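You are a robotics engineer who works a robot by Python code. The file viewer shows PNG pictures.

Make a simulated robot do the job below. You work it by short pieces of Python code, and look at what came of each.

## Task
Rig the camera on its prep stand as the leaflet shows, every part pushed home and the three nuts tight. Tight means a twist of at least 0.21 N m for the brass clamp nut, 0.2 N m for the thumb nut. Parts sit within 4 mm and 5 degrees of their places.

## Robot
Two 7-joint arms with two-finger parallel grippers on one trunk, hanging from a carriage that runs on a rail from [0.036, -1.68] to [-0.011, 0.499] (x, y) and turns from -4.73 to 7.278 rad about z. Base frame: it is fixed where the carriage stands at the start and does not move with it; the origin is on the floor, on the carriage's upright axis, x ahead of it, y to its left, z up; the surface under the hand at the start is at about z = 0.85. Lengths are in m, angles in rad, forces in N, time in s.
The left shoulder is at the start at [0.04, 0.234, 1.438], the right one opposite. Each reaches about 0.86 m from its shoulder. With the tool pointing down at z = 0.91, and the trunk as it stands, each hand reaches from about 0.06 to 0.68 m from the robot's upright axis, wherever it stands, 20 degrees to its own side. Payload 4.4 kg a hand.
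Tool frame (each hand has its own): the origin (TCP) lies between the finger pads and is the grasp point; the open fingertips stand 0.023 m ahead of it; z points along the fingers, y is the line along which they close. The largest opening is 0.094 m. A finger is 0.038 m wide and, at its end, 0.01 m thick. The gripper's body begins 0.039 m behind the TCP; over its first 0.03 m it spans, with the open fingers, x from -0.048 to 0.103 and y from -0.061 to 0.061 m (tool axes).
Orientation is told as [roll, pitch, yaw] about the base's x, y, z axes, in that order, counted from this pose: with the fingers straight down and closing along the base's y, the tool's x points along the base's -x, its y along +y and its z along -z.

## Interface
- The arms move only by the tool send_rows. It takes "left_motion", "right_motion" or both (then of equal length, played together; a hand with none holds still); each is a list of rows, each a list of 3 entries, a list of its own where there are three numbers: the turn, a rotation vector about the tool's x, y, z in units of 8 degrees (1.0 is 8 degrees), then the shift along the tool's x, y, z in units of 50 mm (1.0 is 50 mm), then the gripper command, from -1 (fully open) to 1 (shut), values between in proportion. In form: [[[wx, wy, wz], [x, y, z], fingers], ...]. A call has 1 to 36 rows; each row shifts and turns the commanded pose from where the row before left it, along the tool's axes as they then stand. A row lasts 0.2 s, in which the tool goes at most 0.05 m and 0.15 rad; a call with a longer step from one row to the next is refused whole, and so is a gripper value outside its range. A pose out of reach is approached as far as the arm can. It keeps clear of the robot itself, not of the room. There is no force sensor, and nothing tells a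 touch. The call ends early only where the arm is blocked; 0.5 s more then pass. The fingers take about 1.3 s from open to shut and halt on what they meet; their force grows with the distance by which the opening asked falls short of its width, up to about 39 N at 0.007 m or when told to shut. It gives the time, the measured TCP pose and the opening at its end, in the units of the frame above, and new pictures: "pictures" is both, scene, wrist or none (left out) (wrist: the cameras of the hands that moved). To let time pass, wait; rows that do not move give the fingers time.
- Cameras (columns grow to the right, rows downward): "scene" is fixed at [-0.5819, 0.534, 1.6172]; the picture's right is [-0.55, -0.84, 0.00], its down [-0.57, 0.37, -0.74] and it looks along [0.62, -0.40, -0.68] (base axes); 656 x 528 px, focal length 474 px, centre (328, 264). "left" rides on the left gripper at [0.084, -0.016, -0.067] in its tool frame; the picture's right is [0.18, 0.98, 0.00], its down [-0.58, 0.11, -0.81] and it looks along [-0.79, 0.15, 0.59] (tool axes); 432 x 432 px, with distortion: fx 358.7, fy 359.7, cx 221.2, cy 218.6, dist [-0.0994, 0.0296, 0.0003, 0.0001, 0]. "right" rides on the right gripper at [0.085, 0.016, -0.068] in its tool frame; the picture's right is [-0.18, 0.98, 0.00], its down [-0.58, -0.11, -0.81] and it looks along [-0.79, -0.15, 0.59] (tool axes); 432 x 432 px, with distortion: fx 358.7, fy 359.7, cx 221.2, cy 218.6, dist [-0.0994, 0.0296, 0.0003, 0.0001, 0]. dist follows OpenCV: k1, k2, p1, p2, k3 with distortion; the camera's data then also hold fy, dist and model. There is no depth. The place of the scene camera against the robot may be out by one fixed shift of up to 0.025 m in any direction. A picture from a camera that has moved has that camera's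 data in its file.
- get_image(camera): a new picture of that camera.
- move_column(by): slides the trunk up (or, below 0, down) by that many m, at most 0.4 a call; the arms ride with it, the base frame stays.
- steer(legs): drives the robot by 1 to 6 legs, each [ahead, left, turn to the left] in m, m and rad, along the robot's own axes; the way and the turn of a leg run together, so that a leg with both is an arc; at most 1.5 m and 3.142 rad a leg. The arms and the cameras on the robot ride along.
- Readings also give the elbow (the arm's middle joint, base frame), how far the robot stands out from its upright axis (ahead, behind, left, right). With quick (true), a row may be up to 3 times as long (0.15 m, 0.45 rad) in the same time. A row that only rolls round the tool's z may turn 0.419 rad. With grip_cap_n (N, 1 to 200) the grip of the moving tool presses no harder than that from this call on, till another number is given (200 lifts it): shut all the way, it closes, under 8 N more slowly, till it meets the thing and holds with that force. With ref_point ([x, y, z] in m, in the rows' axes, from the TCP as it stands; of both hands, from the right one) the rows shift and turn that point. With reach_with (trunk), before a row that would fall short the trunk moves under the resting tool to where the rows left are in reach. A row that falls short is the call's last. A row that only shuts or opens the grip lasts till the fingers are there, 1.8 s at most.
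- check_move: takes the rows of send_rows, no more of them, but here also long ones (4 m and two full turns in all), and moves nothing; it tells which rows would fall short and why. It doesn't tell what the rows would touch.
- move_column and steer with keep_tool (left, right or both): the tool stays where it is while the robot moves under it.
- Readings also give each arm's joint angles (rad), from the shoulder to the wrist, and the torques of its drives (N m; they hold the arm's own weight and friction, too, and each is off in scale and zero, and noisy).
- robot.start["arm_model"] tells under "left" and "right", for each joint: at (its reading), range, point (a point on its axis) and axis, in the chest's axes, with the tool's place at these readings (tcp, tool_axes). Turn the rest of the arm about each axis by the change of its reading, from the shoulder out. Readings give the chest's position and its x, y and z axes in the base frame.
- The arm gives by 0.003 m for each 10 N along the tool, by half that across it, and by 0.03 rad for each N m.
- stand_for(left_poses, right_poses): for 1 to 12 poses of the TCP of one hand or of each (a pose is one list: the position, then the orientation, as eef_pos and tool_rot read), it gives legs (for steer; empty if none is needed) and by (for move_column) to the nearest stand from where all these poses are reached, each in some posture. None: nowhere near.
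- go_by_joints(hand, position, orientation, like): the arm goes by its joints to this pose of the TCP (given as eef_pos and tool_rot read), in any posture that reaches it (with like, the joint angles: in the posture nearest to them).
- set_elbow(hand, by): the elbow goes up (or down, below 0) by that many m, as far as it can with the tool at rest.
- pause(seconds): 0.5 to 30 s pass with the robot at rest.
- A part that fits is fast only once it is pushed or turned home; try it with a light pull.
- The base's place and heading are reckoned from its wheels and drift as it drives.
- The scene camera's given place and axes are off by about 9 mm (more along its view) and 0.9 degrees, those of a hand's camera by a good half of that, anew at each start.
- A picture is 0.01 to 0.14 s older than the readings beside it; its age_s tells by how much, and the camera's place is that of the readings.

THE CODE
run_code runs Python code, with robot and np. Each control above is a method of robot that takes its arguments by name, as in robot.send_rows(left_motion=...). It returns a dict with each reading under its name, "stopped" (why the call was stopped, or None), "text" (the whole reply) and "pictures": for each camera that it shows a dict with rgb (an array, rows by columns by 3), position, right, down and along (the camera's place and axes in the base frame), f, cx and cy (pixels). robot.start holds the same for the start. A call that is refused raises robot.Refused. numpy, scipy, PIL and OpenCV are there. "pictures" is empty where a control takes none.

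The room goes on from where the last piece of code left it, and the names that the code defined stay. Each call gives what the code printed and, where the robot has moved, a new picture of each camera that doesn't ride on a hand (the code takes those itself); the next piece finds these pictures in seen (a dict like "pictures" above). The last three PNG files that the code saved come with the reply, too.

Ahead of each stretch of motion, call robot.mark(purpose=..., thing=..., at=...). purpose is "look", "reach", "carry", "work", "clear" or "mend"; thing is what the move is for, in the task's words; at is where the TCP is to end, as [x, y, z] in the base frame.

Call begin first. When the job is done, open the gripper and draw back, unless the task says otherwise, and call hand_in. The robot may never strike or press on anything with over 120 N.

Request:
begin()

```text
The code runs in /workdir/runs/start0.
clock: 0.0
left_eef_pos: [0.3419, 0.4144, 1.2158]
left_tool_rot: [0.0, 0.0, 0.001]
left_finger_gap: 0.094
left_joint angles: [0.03, 1.363, -0.103, 2.264, 1.365, -1.648, 0.7]
left_joint torques: [6.55, 15.55, 4.88, -0.73, -0.1, -0.09, 0.07]
left_elbow: [0.0728, 0.5987, 1.361]
right_eef_pos: [0.5174, 0.0247, 1.1735]
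right_tool_rot: [0.0, -0.001, -0.003]
right_finger_gap: 0.0941
right_joint angles: [1.267, 0.202, -1.443, 1.515, 1.271, -1.616, 1.288]
right_joint torques: [21.82, -4.52, 10.04, 1.96, 0.2, 0.05, -0.34]
right_elbow: [0.399, -0.2788, 1.3312]
trunk travel left (down, up): [-0.575, 0.195]
robot x, y, heading: [-0.0016, 0.0007, 0.003]
stands out: [0.565, 0.094, 0.679, 0.346]
chest position: [0.0002, -0.0003, 1.4377]
chest axes: [[1.0, 0.0, 0.0], [0.0, 1.0, 0.0], [0.0, 0.0, 1.0]]
at 0 s; pictures: scene
```

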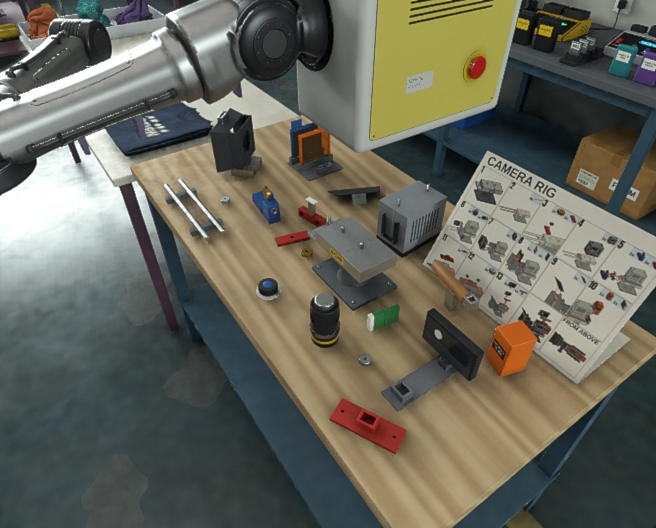

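```python
import json, os
from PIL import Image
print(robot.start.keys())
for k,v in robot.start.items():
    if k not in ('pictures',):
        print(k, v)
for c,p in robot.start['pictures'].items():
    print(c, {k:v for k,v in p.items() if k!='rgb'})
print([m for m in dir(robot) if not m.startswith('_')])
for c in ['left','right']:
    r = robot.get_image(camera=c)
    print(r.keys())
    p = r['pictures'][c]
    print({k:v for k,v in p.items() if k!='rgb'})
    Image.fromarray(p['rgb']).resize((864,864),Image.LANCZOS).save(f'{c}0.png')
im=Image.fromarray(robot.start['pictures']['scene']['rgb'])
im.resize((656*3,528*3),Image.LANCZOS).save('scene0.png')
print(os.getcwd(), os.listdir('.'))
```

```text
dict_keys(['stopped', 'text', 'clock', 'left_eef_pos', 'left_tool_rot', 'left_finger_gap', 'left_joint angles', 'left_joint torques', 'left_elbow', 'right_eef_pos', 'right_tool_rot', 'right_finger_gap', 'right_joint angles', 'right_joint torques', 'right_elbow', 'trunk travel left (down, up)', 'robot x, y, heading', 'stands out', 'chest position', 'chest axes', 'pictures', 'arm_model'])
stopped None
text clock: 0.0
left_eef_pos: [0.3419, 0.4144, 1.2158]
left_tool_rot: [0.0, 0.0, 0.001]
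left_finger_gap: 0.094
left_joint angles: [0.03, 1.363, -0.103, 2.264, 1.365, -1.648, 0.7]
left_joint torques: [6.55, 15.55, 4.88, -0.73, -0.1, -0.09, 0.07]
left_elbow: [0.0728, 0.5987, 1.361]
right_eef_pos: [0.5174, 0.0247, 1.1735]
right_tool_rot: [0.0, -0.001, -0.003]
right_finger_gap: 0.0941
right_joint angles: [1.267, 0.202, -1.443, 1.515, 1.271, -1.616, 1.288]
right_joint torques: [21.82, -4.52, 10.04, 1.96, 0.2, 0.05, -0.34]
right_elbow: [0.399, -0.2788, 1.3312]
trunk travel left (down, up): [-0.575, 0.195]
robot x, y, heading: [-0.0016, 0.0007, 0.003]
stands out: [0.565, 0.094, 0.679, 0.346]
chest position: [0.0002, -0.0003, 1.4377]
chest axes: [[1.0, 0.0, 0.0], [0.0, 1.0, 0.0], [0.0, 0.0, 1.0]]
clock 0.0
left_eef_pos [0.3419, 0.4144, 1.2158]
left_tool_rot [0.0, 0.0, 0.001]
left_finger_gap 0.094
left_joint angles [0.03, 1.363, -0.103, 2.264, 1.365, -1.648, 0.7]
left_joint torques [6.55, 15.55, 4.88, -0.73, -0.1, -0.09, 0.07]
left_elbow [0.0728, 0.5987, 1.361]
right_eef_pos [0.5174, 0.0247, 1.1735]
right_tool_rot [0.0, -0.001, -0.003]
right_finger_gap 0.0941
right_joint angles [1.267, 0.202, -1.443, 1.515, 1.271, -1.616, 1.288]
right_joint torques [21.82, -4.52, 10.04, 1.96, 0.2, 0.05, -0.34]
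right_elbow [0.399, -0.2788, 1.3312]
trunk travel left (down, up) [-0.575, 0.195]
robot x, y, heading [-0.0016, 0.0007, 0.003]
stands out [0.565, 0.094, 0.679, 0.346]
chest position [0.0002, -0.0003, 1.4377]
chest axes [[1.0, 0.0, 0.0], [0.0, 1.0, 0.0], [0.0, 0.0, 1.0]]
arm_model {'left': {'at': [0.02967, 1.3638, -0.1035, 2.26334, 1.36537, -1.64742, 0.69953], 'range': [[-1.15192, 2.96706], [-0.40143, 2.56563], [-2.56563, 2.56563], [0.03491, 2.51327], [-2.86234, 2.86234], [-2.00713, 2.00713], [-3.00197, 3.00197]], 'point': [[0.04, 0.1614, 0.0], [0.04, 0.2343, 0.0], [0.0407, 0.3443, -0.0231], [0.0735, 0.6002, -0.0791], [0.1731, 0.5565, -0.0776], [0.3421, 0.4146, -0.0607], [0.342, 0.4146, -0.1157]], 'axis': [[0.0, -1.0, 0.0], [0.9996, 0.0, 0.0297], [-0.0061, -0.9787, 0.2054], [-0.0743, -0.2044, -0.9761], [-0.7636, 0.6412, -0.0761], [-0.6431, -0.7658, 0.0004], [0.0005, 0.0001, 1.0]], 'slides': [False, False, False, False, False, False, False], 'tcp': [0.342, 0.4146, -0.2227], 'tool_axes': [[-1.0, -0.001, 0.0005], [-0.001, 1.0, -0.0001], [-0.0005, -0.0001, -1.0]]}, 'right': {'at': [1.26693, 0.20228, -1.44339, 1.51425, 1.2699, -1.61635, 1.28718], 'range': [[-1.15192, 2.96706], [-0.40143, 2.56563], [-2.56563, 2.56563], [0.03491, 2.51327], [-2.86234, 2.86234], [-2.00713, 2.00713], [-3.00197, 3.00197]], 'point': [[0.04, -0.1614, 0.0], [0.04, -0.2344, 0.0], [0.145, -0.2569, -0.0329], [0.3972, -0.2792, -0.1078], [0.4552, -0.1873, -0.1124], [0.5173, 0.0249, -0.1024], [0.5173, 0.0249, -0.1574]], 'axis': [[0.0, -1.0, 0.0], [-0.2992, 0.0, -0.9542], [0.9348, -0.2008, -0.2931], [0.2724, -0.1245, 0.9541], [0.2806, 0.9588, 0.045], [0.9598, -0.2808, 0.0], [-0.0001, -0.0005, -1.0]], 'slides': [False, False, False, False, False, False, False], 'tcp': [0.5173, 0.0248, -0.2644], 'tool_axes': [[-1.0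, 0.0011, 0.0001], [0.0011, 1.0, -0.0005], [-0.0001, -0.0005, -1.0]]}}
scene {'position': array([-0.5819,  0.534 ,  1.6172]), 'right': array([-0.548 , -0.8365,  0.    ]), 'down': array([-0.5656,  0.3705, -0.7368]), 'along': array([ 0.6163, -0.4038, -0.6761]), 'f': 474.4, 'cx': 328.0, 'cy': 264.0, 'age_s': 0.018}
right {'position': array([0.4308, 0.0416, 1.2416]), 'right': array([ 1.858e-01,  9.826e-01, -7.000e-04]), 'down': array([ 0.5807, -0.1092,  0.8068]), 'along': array([ 0.7927, -0.1503, -0.5908]), 'f': 358.7, 'cx': 221.2, 'cy': 218.6, 'fy': 359.7, 'dist': array([-0.0994,  0.0296,  0.0003,  0.0001,  0.    ]), 'model': 'radial', 'age_s': 0.022}
left {'position': array([0.2584, 0.3991, 1.2813]), 'right': array([-1.853e-01,  9.826e-01,  3.000e-04]), 'down': array([0.5813, 0.1094, 0.8063]), 'along': array([ 0.7924,  0.1497, -0.5914]), 'f': 358.7, 'cx': 221.2, 'cy': 218.6, 'fy': 359.7, 'dist': array([-0.0994,  0.0296,  0.0003,  0.0001,  0.    ]), 'model': 'radial', 'age_s': 0.031}
['Refused', 'start']
dict_keys(['stopped', 'text', 'taken', 'pictures'])
{'position': array([0.2584, 0.3991, 1.2813]), 'right': array([-1.853e-01,  9.826e-01,  3.000e-04]), 'down': array([0.5813, 0.1094, 0.8063]), 'along': array([ 0.7924,  0.1497, -0.5914]), 'f': 358.7, 'cx': 221.2, 'cy': 218.6, 'fy': 359.7, 'dist': array([-0.0994,  0.0296,  0.0003,  0.0001,  0.    ]), 'model': 'radial', 'age_s': 0.031}
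dict_keys(['stopped', 'text', 'taken', 'pictures'])
{'position': array([0.4308, 0.0416, 1.2416]), 'right': array([ 1.858e-01,  9.826e-01, -7.000e-04]), 'down': array([ 0.5807, -0.1092,  0.8068]), 'along': array([ 0.7927, -0.1503, -0.5908]), 'f': 358.7, 'cx': 221.2, 'cy': 218.6, 'fy': 359.7, 'dist': array([-0.0994,  0.0296,  0.0003,  0.0001,  0.    ]), 'model': 'radial', 'age_s': 0.022}
/workdir/runs/start0 ['now.json', '.link', 'left0.png', '.new', '.mark', '.shown', 'right0.png', 'scene0.png', 'printed.txt', 'pics']
at 0 s; pictures: left0.png, right0.png, scene0.png
```

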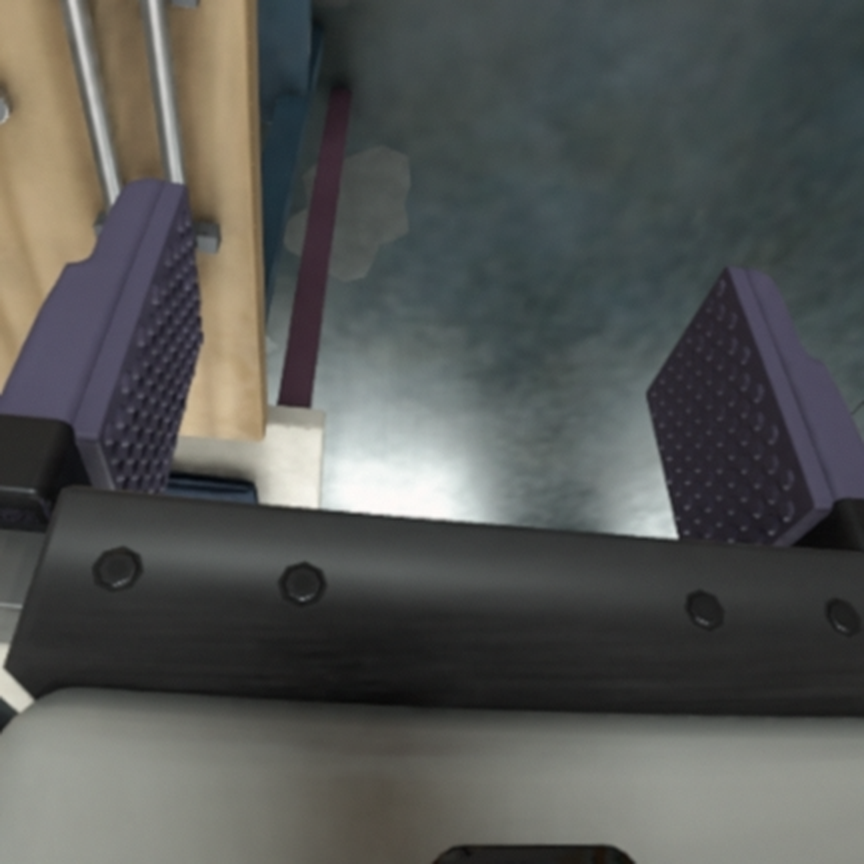

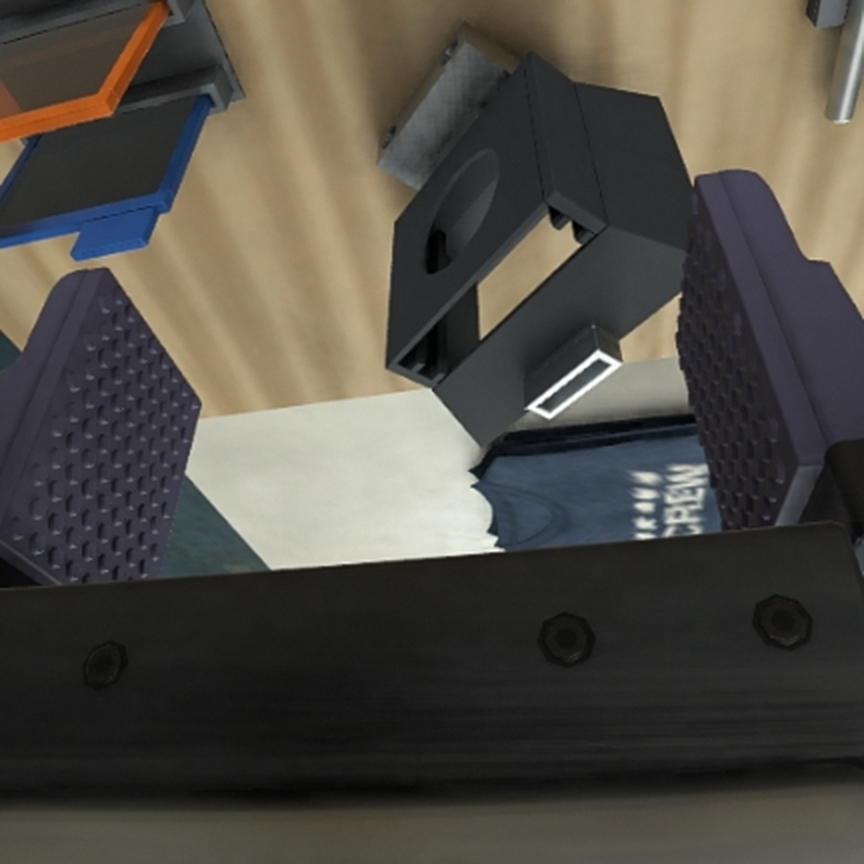

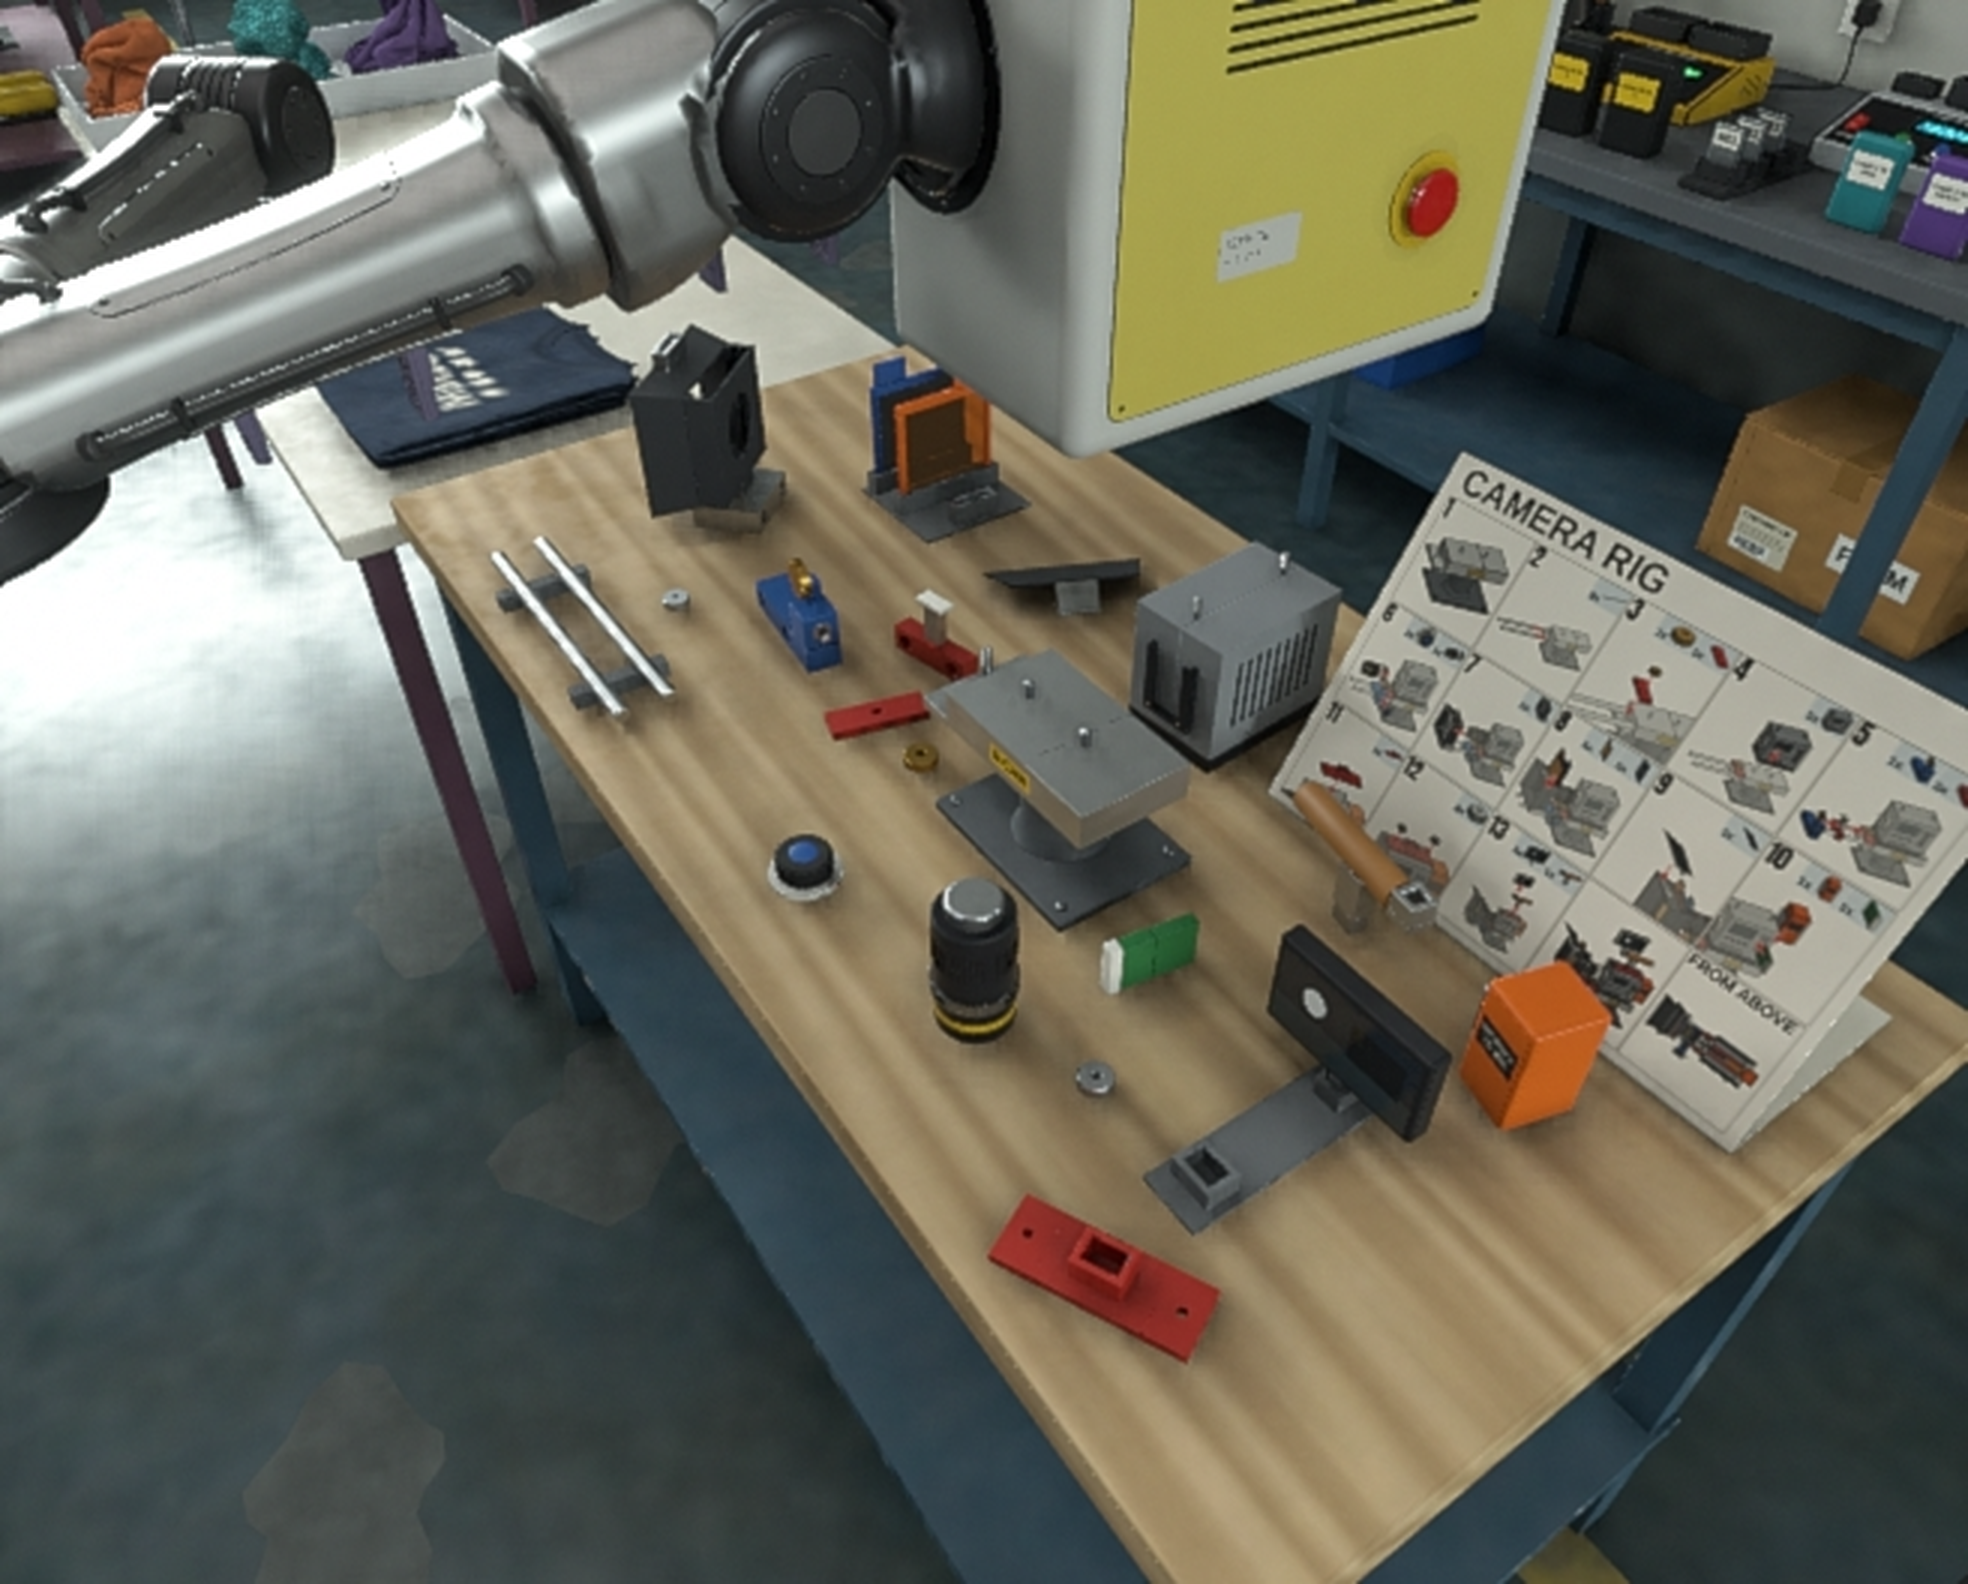

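```python
import cv2
from scipy.spatial.transform import Rotation as Rot
np.set_printoptions(precision=4, suppress=True)
S0=robot.start['pictures']['scene']
def ray(p,u,v):
    if 'dist' in p and p.get('dist') is not None:
        K=np.array([[p['f'],0,p['cx']],[0,p['fy'],p['cy']],[0,0,1]])
        x,y=cv2.undistortPoints(np.array([[[u,v]]],float),K,np.array(p['dist']))[0,0]
    else:
        x=(u-p['cx'])/p['f']; y=(v-p['cy'])/p['f']
    d=x*np.array(p['right'])+y*np.array(p['down'])+np.array(p['along'])
    return d/np.linalg.norm(d)
def onz(p,u,v,z):
    d=ray(p,u,v); o=np.array(p['position'])
    return o+d*(z-o[2])/d[2]
pts={'rods far L':(497,555),'rods near L':(620,715),'rods far R':(540,540),'rods near R':(668,692),'nut1':(677,605),'blue':(805,640),'red T':(935,660),'red bar':(877,718),'brass nut':(920,760),'stand':(1062,850),'knob':(805,875),'lens':(975,1020),'card':(1150,975),'nut2':(1095,1082),'red plate':(1103,1280),'monitor':(1335,1100),'battery':(1530,1090),'handle':(1352,920),'body':(1235,720),'flag':(1078,605),'filters':(945,500),'matte':(740,510),'leafBL':(1270,795),'leafBR':(1730,1150),'tblA':(395,500),'tblB':(910,345),'tblC':(1150,1584),'tblD':(1968,1020)}
for k,(u,v) in pts.items():
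    print(k, onz(S0,u/3-0.33,v/3-0.33,0.85))
im=S0['rgb']
# rectify leaflet
src=np.float32([[1462,452],[2010,738],[1730,1150],[1270,795]])/3
H=cv2.getPerspectiveTransform(src,np.float32([[0,0],[1600,0],[1600,1200],[0,1200]]))
w=cv2.warpPerspective(im,H,(1600,1200),flags=cv2.INTER_CUBIC)
Image.fromarray(w).save('leaf.png')
Image.fromarray(im[150:330,230:460]).resize((230*7,180*7),Image.BICUBIC).save('c1.png')
```

```text
rods far L [0.6653 0.2857 0.85  ]
rods near L [0.3689 0.2811 0.85  ]
rods far R [0.6681 0.2411 0.85  ]
rods near R [0.3755 0.2342 0.85  ]
nut1 [0.4913 0.1738 0.85  ]
blue [0.3775 0.0998 0.85  ]
red T [0.2878 0.0172 0.85  ]
red bar [0.246  0.1008 0.85  ]
brass nut [0.18   0.0984 0.85  ]
stand [0.0313 0.0619 0.85  ]
knob [0.1153 0.2386 0.85  ]
lens [-0.0696  0.2065  0.85  ]
card [-0.1034  0.0824  0.85  ]
nut2 [-0.1554  0.1686  0.85  ]
red plate [-0.27    0.2477  0.85  ]
monitor [-0.2516  0.0474  0.85  ]
battery [-0.3153 -0.064   0.85  ]
handle [-0.1429 -0.0725  0.85  ]
body [ 0.078  -0.1508  0.85  ]
flag [ 0.2866 -0.1386  0.85  ]
filters [ 0.5126 -0.1339  0.85  ]
matte [0.6105 0.0509 0.85  ]
leafBL [-0.0089 -0.1127  0.85  ]
leafBR [-0.4148 -0.1332  0.85  ]
tblA [0.8224 0.339  0.85  ]
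tblB [ 0.84   -0.2888  0.85  ]
tblC [-0.4134  0.3256  0.85  ]
tblD [-0.4392 -0.3578  0.85  ]
at 0 s; pictures: leaf.png, c1.png
```

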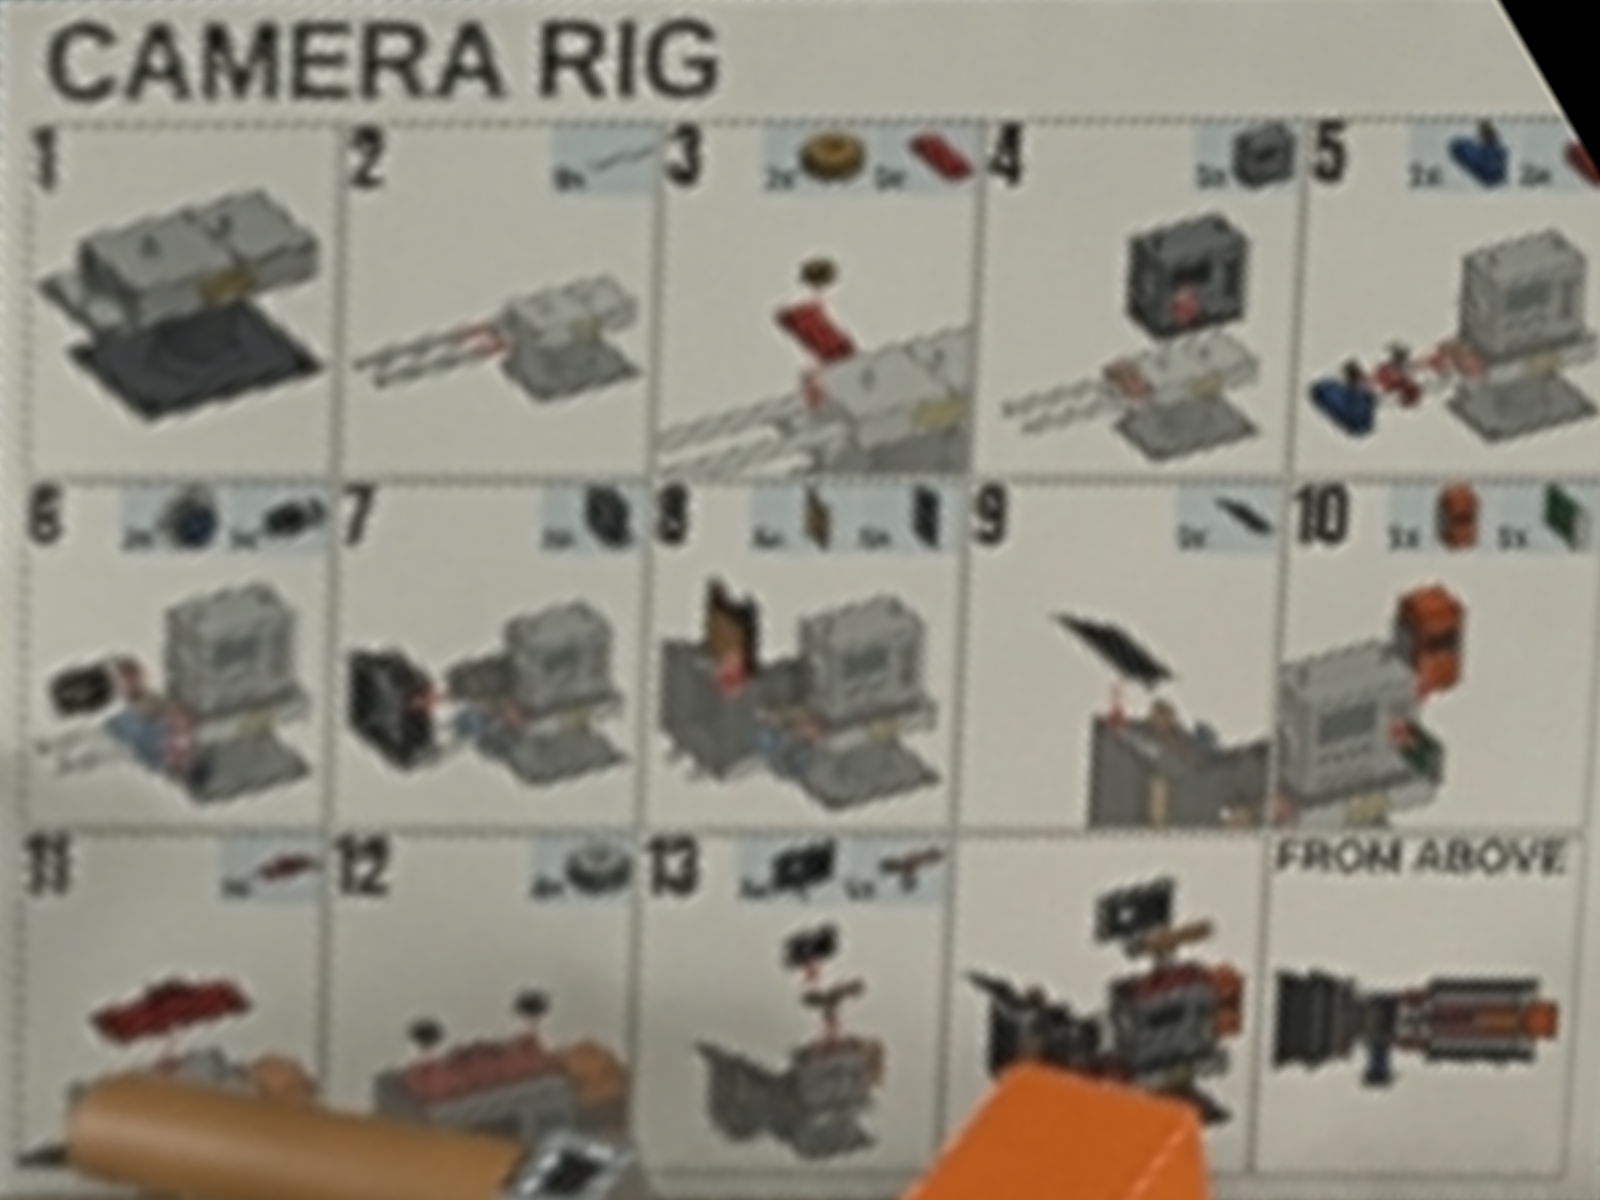

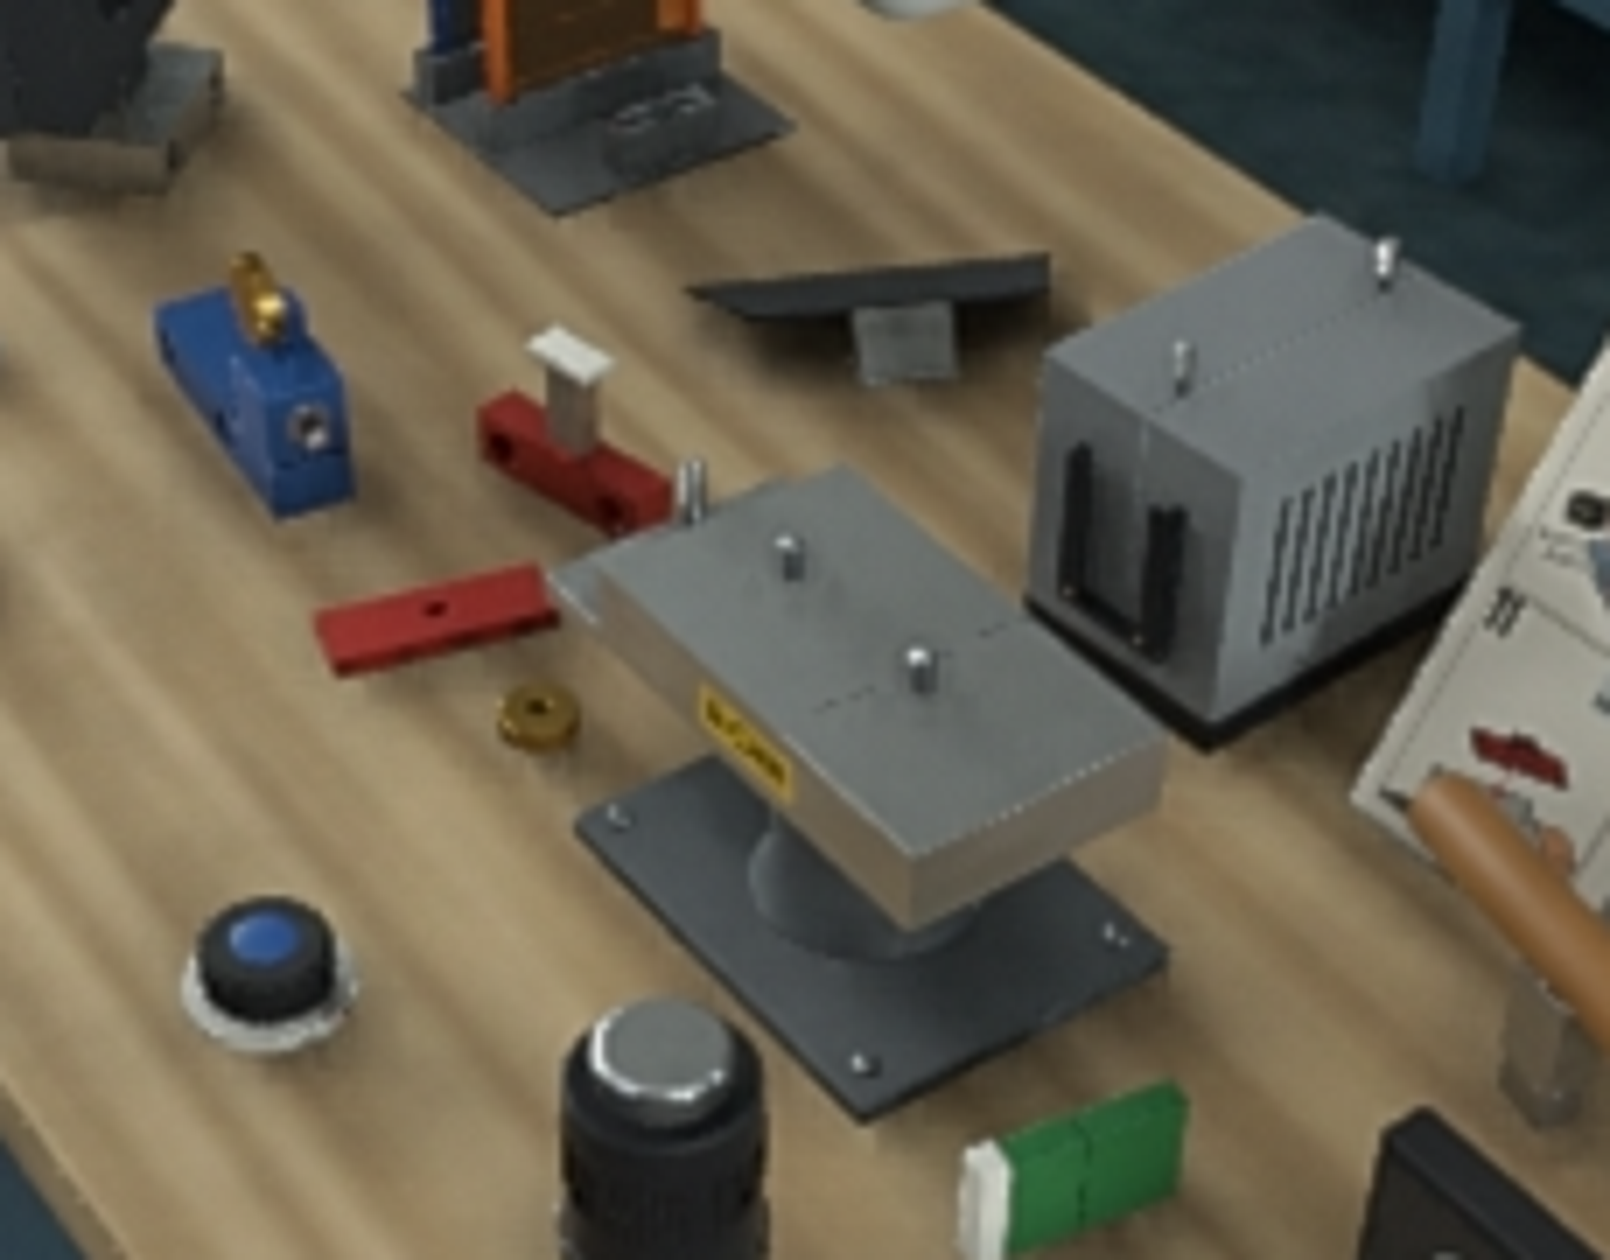

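```python
lib = r'''
import numpy as np, cv2, pickle, os
from PIL import Image, ImageDraw
from scipy.spatial.transform import Rotation as Rot, Slerp
from scipy.optimize import least_squares
R0=np.diag([-1.,1,-1])
def rpy2R(r): return Rot.from_euler('xyz',r).as_matrix()@R0
def R2rpy(R): return Rot.from_matrix(R@R0).as_euler('xyz')
def mkT(p,R):
    T=np.eye(4); T[:3,:3]=R; T[:3,3]=p; return T
def rv(v): return Rot.from_rotvec(v).as_matrix()
def lg(R): return Rot.from_matrix(R).as_rotvec()
def Rz(d): return rv([0,0,np.radians(d)])
def Ry(d): return rv([0,np.radians(d),0])
def Rx(d): return rv([np.radians(d),0,0])
def inv(T): return np.linalg.inv(T)
def tp(T,P):
    P=np.asarray(P,float); return P@T[:3,:3].T+T[:3,3]
def pose(p,yaw=0,tilt=0,side=0):
    # yaw: heading in which the hand camera looks; tilt>0: fingers swing towards that heading; side: about heading axis
    return mkT(p,Rz(yaw)@Ry(-tilt)@Rx(side)@R0)
def unit(v):
    v=np.asarray(v,float); return v/np.linalg.norm(v)
'''
open('lib0.py','w').write(lib); exec(lib)
AM=robot.start['arm_model']
def fk(h,q,chest=None,allp=False):
    m=AM[h]; T=np.eye(4); P=[]
    for i in range(7):
        a=unit(m['axis'][i]); p=np.array(m['point'][i])
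        P.append(tp(T,p))
        R=rv(a*(q[i]-m['at'][i])); T=T@mkT(p-R@p,R)
    T=T@mkT(m['tcp'],np.array(m['tool_axes']).T)
    if chest is not None:
        T=chest@T; P=[tp(chest,p) for p in P]
    return (T,np.array(P)) if allp else T
print(fk('left',robot.start['left_joint angles']))
# leaflet plane
BL=onz(S0,1270/3-.33,795/3-.33,.85); BR=onz(S0,1730/3-.33,1150/3-.33,.85)
e=unit(BR-BL); d=ray(S0,1462/3-.33,452/3-.33); o=S0['position']
TL=o+d*((BL-o)@e)/(d@e); print(BL,BR,TL,np.linalg.norm(TL-BL))
# trunk bottom corner
for z in (1.2,1.22,1.24,1.26,1.28,1.3): print(z,onz(S0,1075/3,455/3,z),onz(S0,1490/3,325/3,z),onz(S0,897/3,335/3,z))
L=[[0.52,0.26,0.88,0,0,-3.14],[0.51,-0.13,0.98,0,0,-1.57],[0.61,0.05,0.98,0,0,-3.14],[0.15,0.06,0.96,0,0,-3.14],[0.08,-0.15,0.96,0,0,-1.57],[0.25,0.1,0.87,0,0,-1.57]]
Rr=[[-0.315,-0.06,0.92,0,0,-1.57],[-0.27,0.25,0.87,0,0,-1.57],[0.03,0.06,1.25,0,0,-1.57],[-0.07,0.2,0.9,0,0,-1.57]]
r=robot.stand_for(left_poses=L,right_poses=Rr); print(r['text'])
```

```text
[[-1.     -0.0009  0.0002  0.342 ]
 [-0.0009  1.     -0.0003  0.4144]
 [-0.0002 -0.0003 -1.     -0.2226]
 [ 0.      0.      0.      1.    ]]
[-0.0089 -0.1127  0.85  ] [-0.4148 -0.1332  0.85  ] [-0.0017 -0.2554  1.107 ] 0.29403729181407057
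1.2 [0.0129 0.0807 1.2   ] [ 0.0012 -0.2563  1.2   ] [0.2073 0.0863 1.2   ]
1.22 [-0.0156  0.1024  1.22  ] [-0.0267 -0.2184  1.22  ] [0.1695 0.1078 1.22  ]
1.24 [-0.0441  0.1242  1.24  ] [-0.0547 -0.1806  1.24  ] [0.1316 0.1292 1.24  ]
1.26 [-0.0726  0.1459  1.26  ] [-0.0826 -0.1427  1.26  ] [0.0938 0.1507 1.26  ]
1.28 [-0.1011  0.1676  1.28  ] [-0.1106 -0.1048  1.28  ] [0.056  0.1722 1.28  ]
1.3 [-0.1297  0.1894  1.3   ] [-0.1386 -0.0669  1.3   ] [0.0181 0.1936 1.3   ]
legs: [[-0.0061, 0.2839, 0.0], [0.0, 0.0, -1.571]]
by: 0.0
at 0 s; pictures: scene
```

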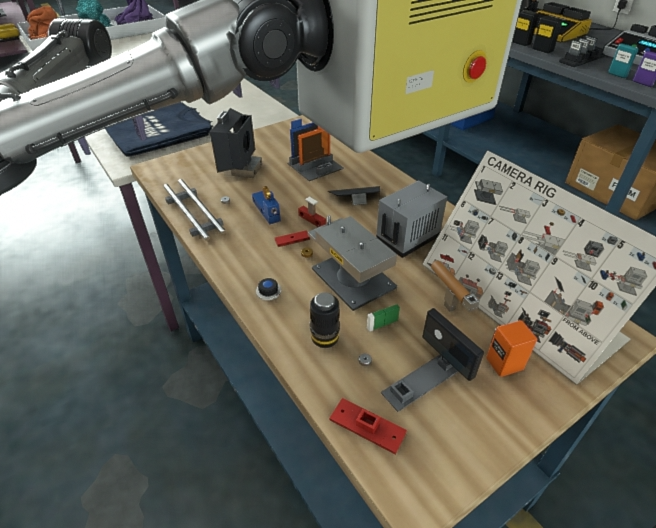

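```python
LOG=[]   # all pictures with the readings beside them
ST={}
def upd(r):
    for k,v in r.items():
        if k not in ('pictures','text'): ST[k]=v
def Tm(h): return mkT(ST[h+'_eef_pos'],rpy2R(ST[h+'_tool_rot']))
upd(robot.start)
def snap(c,tag=''):
    r=robot.get_image(camera=c); p=dict(r['pictures'][c]); p['cam']=c; p['tag']=tag
    if c!='scene': p['T']=Tm(c); p['gap']=ST[c+'_finger_gap']
    p['id']=len(LOG); LOG.append(p); return p
def save(p,name=None,s=2,box=None):
    im=Image.fromarray(p['rgb'] if isinstance(p,dict) else p)
    if box: im=im.crop(box)
    im=im.resize((int(im.width*s),int(im.height*s)),Image.BICUBIC); im.save(name or f"p{p['id']}.png")
for c in ('scene','left','right'): snap(c,'start')
a=LOG[0]['rgb'].astype(float); print('diff to first picture',np.abs(a-S0['rgb']).mean())
robot.mark(purpose='reach',thing='prep stand and parts',at=[0.405,0.078,1.216])
r=robot.steer(legs=[[-0.008,0.42,0.0],[0,0,-1.574]]); upd(r); print(r['text'])
for c in ('left','right'): save(snap(c,'stand'))
```

```text
diff to first picture 0.7934335735402809
clock: 6.3
left_eef_pos: [0.4032, 0.0743, 1.2156]
left_tool_rot: [0.0, 0.002, -1.577]
left_finger_gap: 0.094
left_joint angles: [0.031, 1.363, -0.105, 2.264, 1.365, -1.649, 0.7]
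left_joint torques: [6.19, 15.7, 5.02, -0.65, -0.08, -0.04, 0.0]
left_elbow: [0.5903, 0.3403, 1.3575]
right_eef_pos: [0.0136, -0.0989, 1.1734]
right_tool_rot: [-0.001, -0.001, -1.578]
right_finger_gap: 0.0941
right_joint angles: [1.267, 0.202, -1.443, 1.515, 1.271, -1.616, 1.286]
right_joint torques: [21.81, -4.12, 8.9, 1.14, 0.26, -0.03, -0.13]
right_elbow: [-0.2879, 0.0239, 1.3284]
trunk travel left (down, up): [-0.575, 0.195]
robot x, y, heading: [-0.0115, 0.4219, -1.58]
stands out: [0.565, 0.094, 0.679, 0.346]
chest position: [-0.0082, 0.4178, 1.4382]
chest axes: [[-0.0065, -1.0, 0.0001], [1.0, -0.0065, -0.0001], [0.0001, 0.0001, 1.0]]
at 6 s; pictures: scene, p3.png, p4.png
```

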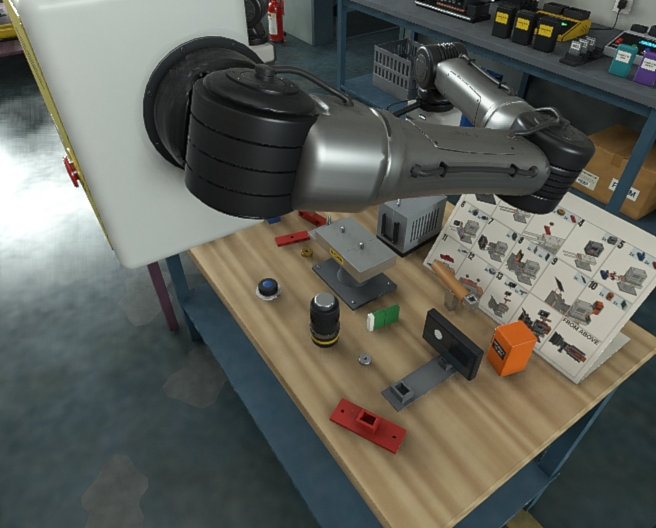

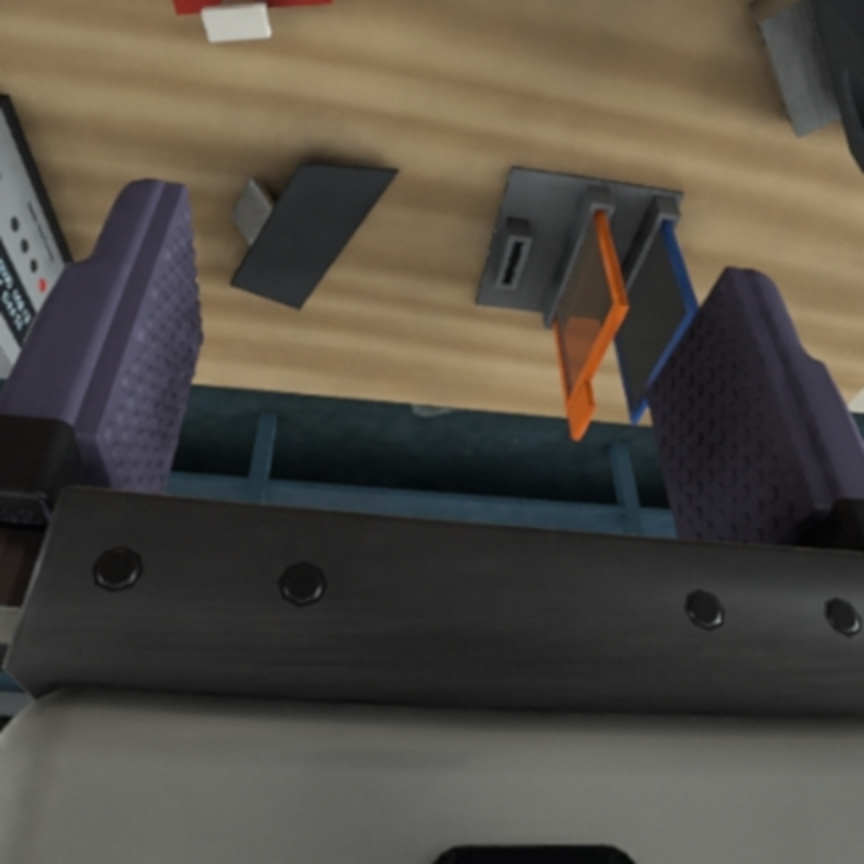

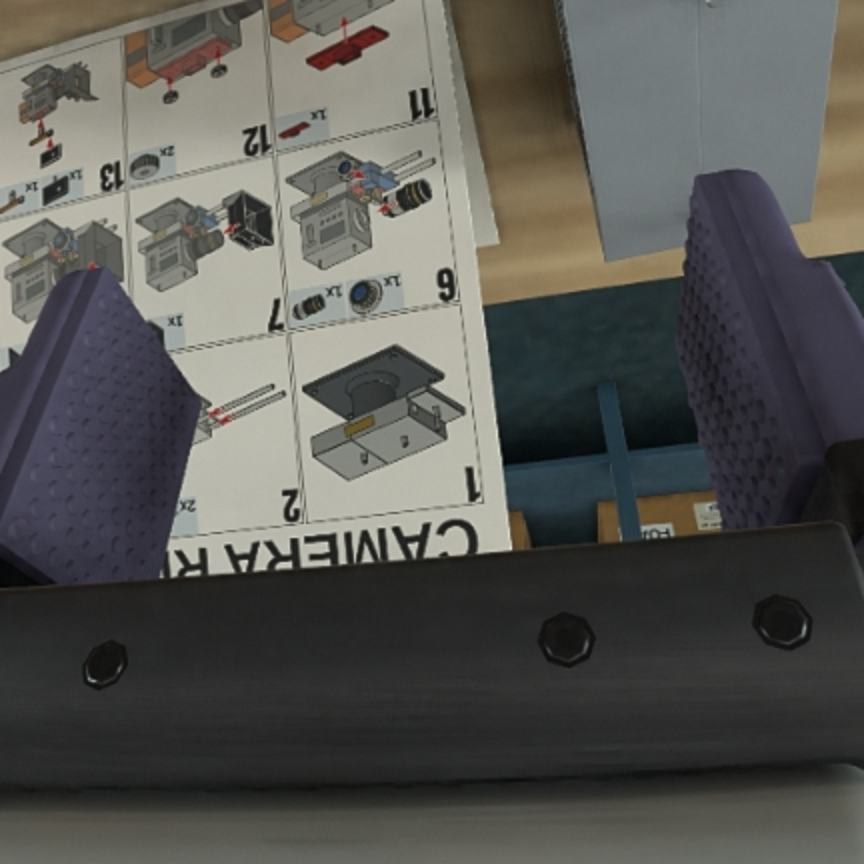

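```python
lib = r'''
CMD={h:Tm(h) for h in ('left','right')}
GRIP={'left':-1.,'right':-1.}
def g4(gap): return float(np.clip(1-2*gap/0.094,-1,1))
def plan(h,wps,smooth=0.4,T0=None):
    """wps: list of dict(T=,g=,v=,w=,wait=) -> list of (T,g) every 0.2 s"""
    dt=0.02; T=CMD[h] if T0 is None else T0; g=GRIP[h]
    P=[T[:3,3]]; Q=[Rot.from_matrix(T[:3,:3]).as_quat()]; G=[g]
    for w in wps:
        if not isinstance(w,dict): w=dict(T=w)
        T2=w.get('T',T); g2=w.get('g',g); v=w.get('v',0.2); ww=w.get('w',0.68)
        d=T2[:3,3]-T[:3,3]; a=lg(T[:3,:3].T@T2[:3,:3])
        n=max(1,int(np.ceil(max(np.linalg.norm(d)/v,np.linalg.norm(a)/ww,w.get('t',0))/dt)))
        for i in range(1,n+1):
            s=i/n; P.append(T[:3,3]+s*d); q=Rot.from_matrix(T[:3,:3]@rv(a*s)).as_quat()
            Q.append(q if q@Q[-1]>0 else -q); G.append(g2)
        T=T2; g=g2
    k=max(1,int(smooth/dt)); X=np.hstack([P,Q])
    Xp=np.vstack([np.repeat(X[:1],k-1,0),X,np.repeat(X[-1:],k-1,0)])
    Xs=np.array([Xp[i:i+k].mean(0) for i in range(len(Xp)-k+1)])
    G=[G[0]]*((k-1)//2)+G; G=G+[G[-1]]*(len(Xs)-len(G))
    n=int(np.ceil((len(Xs)-1)/10)); idx=np.round(np.linspace(0,len(Xs)-1,n+1)).astype(int)[1:]
    return [(mkT(Xs[i,:3],Rot.from_quat(Xs[i,3:]).as_matrix()),G[i]) for i in idx]
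def torows(T,seq):
    rows=[]
    for T2,g in seq:
        D=inv(T)@T2; rows.append([(lg(D[:3,:3])/np.radians(8)).tolist(),(D[:3,3]/0.05).tolist(),float(g)]); T=T2
    return rows
def err(h):
    T=Tm(h); return (T[:3,3]-CMD[h][:3,3])*1000, np.degrees(lg(T[:3,:3]@CMD[h][:3,:3].T))
def rep(h):
    e,a=err(h); print(h,'pos',np.round(ST[h+'_eef_pos'],4),'err mm',np.round(e,1),'deg',np.round(a,2),'gap',ST[h+'_finger_gap'],'q',np.round(ST[h+'_joint angles'],2))
def run(seqs,quiet=False,**kw):
    n=max(len(s) for s in seqs.values())
    seqs={h:s+[s[-1]]*(n-len(s)) for h,s in seqs.items()}
    for i in range(0,n,36):
        a={h+'_motion':torows(CMD[h],s[i:i+36]) for h,s in seqs.items()}
        r=robot.send_rows(**a,**kw); upd(r); ST['text']=r['text']
        for h,s in seqs.items(): CMD[h],GRIP[h]=s[i:i+36][-1]
        if r['stopped']:
            print('STOPPED',r['text']); break
    if not quiet:
        for h in seqs: rep(h)
    return r
def go(left=None,right=None,smooth=0.4,**kw):
    s={}
    if left is not None: s['left']=plan('left',left,smooth)
    if right is not None: s['right']=plan('right',right,smooth)
    return run(s,**kw)
def chk(left=None,right=None):
    a={}
    for h,w in (('left',left),('right',right)):
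        if w is not None:
            s=plan(h,w); k=int(np.ceil(len(s)/36)); s=s[::-1][::k][::-1]
            print(h,len(s)*k,'rows:',robot.check_move(**{h+'_motion':torows(CMD[h],s)})['text'])
def W(T=None,**k):
    if T is not None: k['T']=T
    return k
def sh(T,d): T=T.copy(); T[:3,3]+=np.asarray(d,float); return T
def sht(T,d): return T@mkT(d,np.eye(3))
'''
open('lib1.py','w').write(lib); exec(lib)
# nominal hand-eye
HE={}
for c,p in (('left',LOG[3]),('right',LOG[4])):
    C=mkT(p['position'],np.array([p['right'],p['down'],p['along']]).T)
    HE[c]=inv(p['T'])@C; U,_,Vt=np.linalg.svd(HE[c][:3,:3]); HE[c][:3,:3]=U@Vt; print(c,HE[c])
HE0={k:v.copy() for k,v in HE.items()}
def campose(h,cpos,yaw,tilt,side=0):
    T=pose([0,0,0],yaw,tilt,side); T[:3,3]=np.array(cpos)-T[:3,:3]@HE[h][:3,3]; return T
up=unit(TL-BL); nrm=unit(np.cross(e,up)); nrm*=np.sign(nrm[1]); print(up,nrm)
def leafcam(s,t,d): return BL+e*s+up*t+nrm*d
TR1=campose('right',leafcam(0.16,0.15,0.25),-90+3+11,17)
TL1=pose([0.255,0.075,1.04],-180+0-10,12)
print(TR1[:3,3])
chk(left=[W(TL1)],right=[W(TR1)])
```

```text
left [[ 0.1845 -0.581  -0.7927  0.0818]
 [ 0.9828  0.1096  0.1484 -0.0152]
 [ 0.0006 -0.8065  0.5912 -0.0669]
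 [ 0.      0.      0.      1.    ]]
right [[-0.1828 -0.5821 -0.7923  0.086 ]
 [ 0.9832 -0.1101 -0.1459  0.0144]
 [-0.0024 -0.8057  0.5924 -0.0689]
 [ 0.      0.      0.      1.    ]]
[ 0.0245 -0.4853  0.874 ] [-0.0441  0.8729  0.4859]
[-0.1652 -0.0782  1.0618]
left 15 rows: every row is in reach
right 8 rows: every row is in reach
at 6 s; pictures: scene
```

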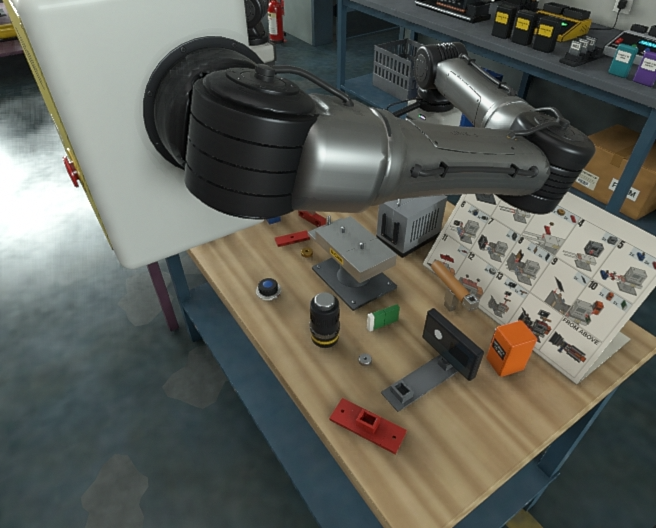

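```python
robot.mark(purpose='look',thing='leaflet and prep stand',at=TR1[:3,3].tolist())
r=go(left=[W(TL1)],right=[W(TR1)])
def camT(p): return mkT(p['position'],np.array([p['right'],p['down'],p['along']]).T)
def snapN(c,tag='',n=4):
    p=snap(c,tag); acc=p['rgb'].astype(np.float32)
    for i in range(n-1): acc+=robot.get_image(camera=c)['pictures'][c]['rgb']
    p['rgb']=np.clip(acc/n+0.5,0,255).astype(np.uint8); 
    if c!='scene': p['cmd']=CMD[c].copy(); p['q']=np.array(ST[c+'_joint angles']); p['chest']=(ST['chest position'],ST['chest axes'])
    return p
def show(p,name=None,s=2.5,box=None):
    im=p['rgb']
    if p['cam']!='scene': im=im[::-1,::-1]
    save(np.ascontiguousarray(im),name or f"p{p['id']}.png",s,box)
pl=snapN('left','standfront'); pr=snapN('right','leaf1'); show(pl); show(pr,s=3)
for p in LOG:
    if p['cam']!='scene':
        X=inv(p['T'])@camT(p); print(p['id'],p['cam'],X[:3,3]*1000,np.degrees(lg(X[:3,:3]@HE0[p['cam']][:3,:3].T)))
for p in (pl,pr):
    X=inv(p['cmd'])@camT(p); print('cmd',p['id'],p['cam'],X[:3,3]*1000,np.degrees(lg(X[:3,:3]@HE0[p['cam']][:3,:3].T)))
print(r['text'])
```

```text
left pos [0.2555 0.0754 1.0392] err mm [ 0.5  0.4 -0.8] deg [-0.36 -0.08  0.07] gap 0.094 q [ 0.23  0.96 -0.71  2.13  1.01 -1.44 -0.9 ]
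right pos [-0.1639 -0.0787  1.0625] err mm [ 1.3 -0.5  0.7] deg [ 0.34 -0.03 -0.34] gap 0.0941 q [ 1.08  0.7  -1.57  1.85  0.87 -1.22  1.02]
1 left [ 83.5153 -15.2165 -65.5   ] [-0.0517  0.0244  0.0047]
2 right [ 86.5822  16.6401 -68.1866] [ 0.1933 -0.0186  0.0044]
3 left [ 81.8413 -15.2072 -66.9365] [-0. -0.  0.]
4 right [ 86.0377  14.4112 -68.9005] [ 0.  0. -0.]
5 left [ 85.1621 -15.1683 -65.9   ] [-0.014   0.0132  0.0037]
6 right [ 86.99    16.0113 -69.4475] [ 0.0988 -0.0456  0.0754]
cmd 5 left [ 85.5822 -16.0384 -65.321 ] [-0.3571  0.153   0.0075]
cmd 6 right [ 85.5419  17.7225 -70.345 ] [0.0933 0.2813 0.4347]
clock: 9.7
left_eef_pos: [0.2555, 0.0754, 1.0392]
left_tool_rot: [0.006, -0.207, 2.967]
left_finger_gap: 0.094
left_joint angles: [0.229, 0.96, -0.714, 2.135, 1.009, -1.436, -0.895]
left_joint torques: [7.19, 10.3, 4.02, 2.98, 0.08, 0.04, 0.07]
left_elbow: [0.5226, 0.299, 1.2194]
right_eef_pos: [-0.1639, -0.0787, 1.0625]
right_tool_rot: [0.002, -0.291, -1.333]
right_finger_gap: 0.0941
right_joint angles: [1.082, 0.695, -1.573, 1.85, 0.866, -1.215, 1.025]
right_joint torques: [18.23, 0.56, 9.83, 2.77, -0.15, 0.27, -0.22]
right_elbow: [-0.4596, 0.1071, 1.2917]
left joints allow a turn about the tool's z of: [2.269, -4.363]
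right joints allow a turn about the tool's z of: [3.142, -4.538]
trunk travel left (down, up): [-0.575, 0.195]
robot x, y, heading: [-0.0115, 0.4219, -1.578]
stands out: [0.535, 0.094, 0.612, 0.516]
chest position: [-0.0081, 0.4179, 1.438]
chest axes: [[-0.0056, -1.0, 0.0], [1.0, -0.0056, 0.0001], [-0.0001, 0.0, 1.0]]
at 10 s; pictures: scene, p5.png, p6.png
```

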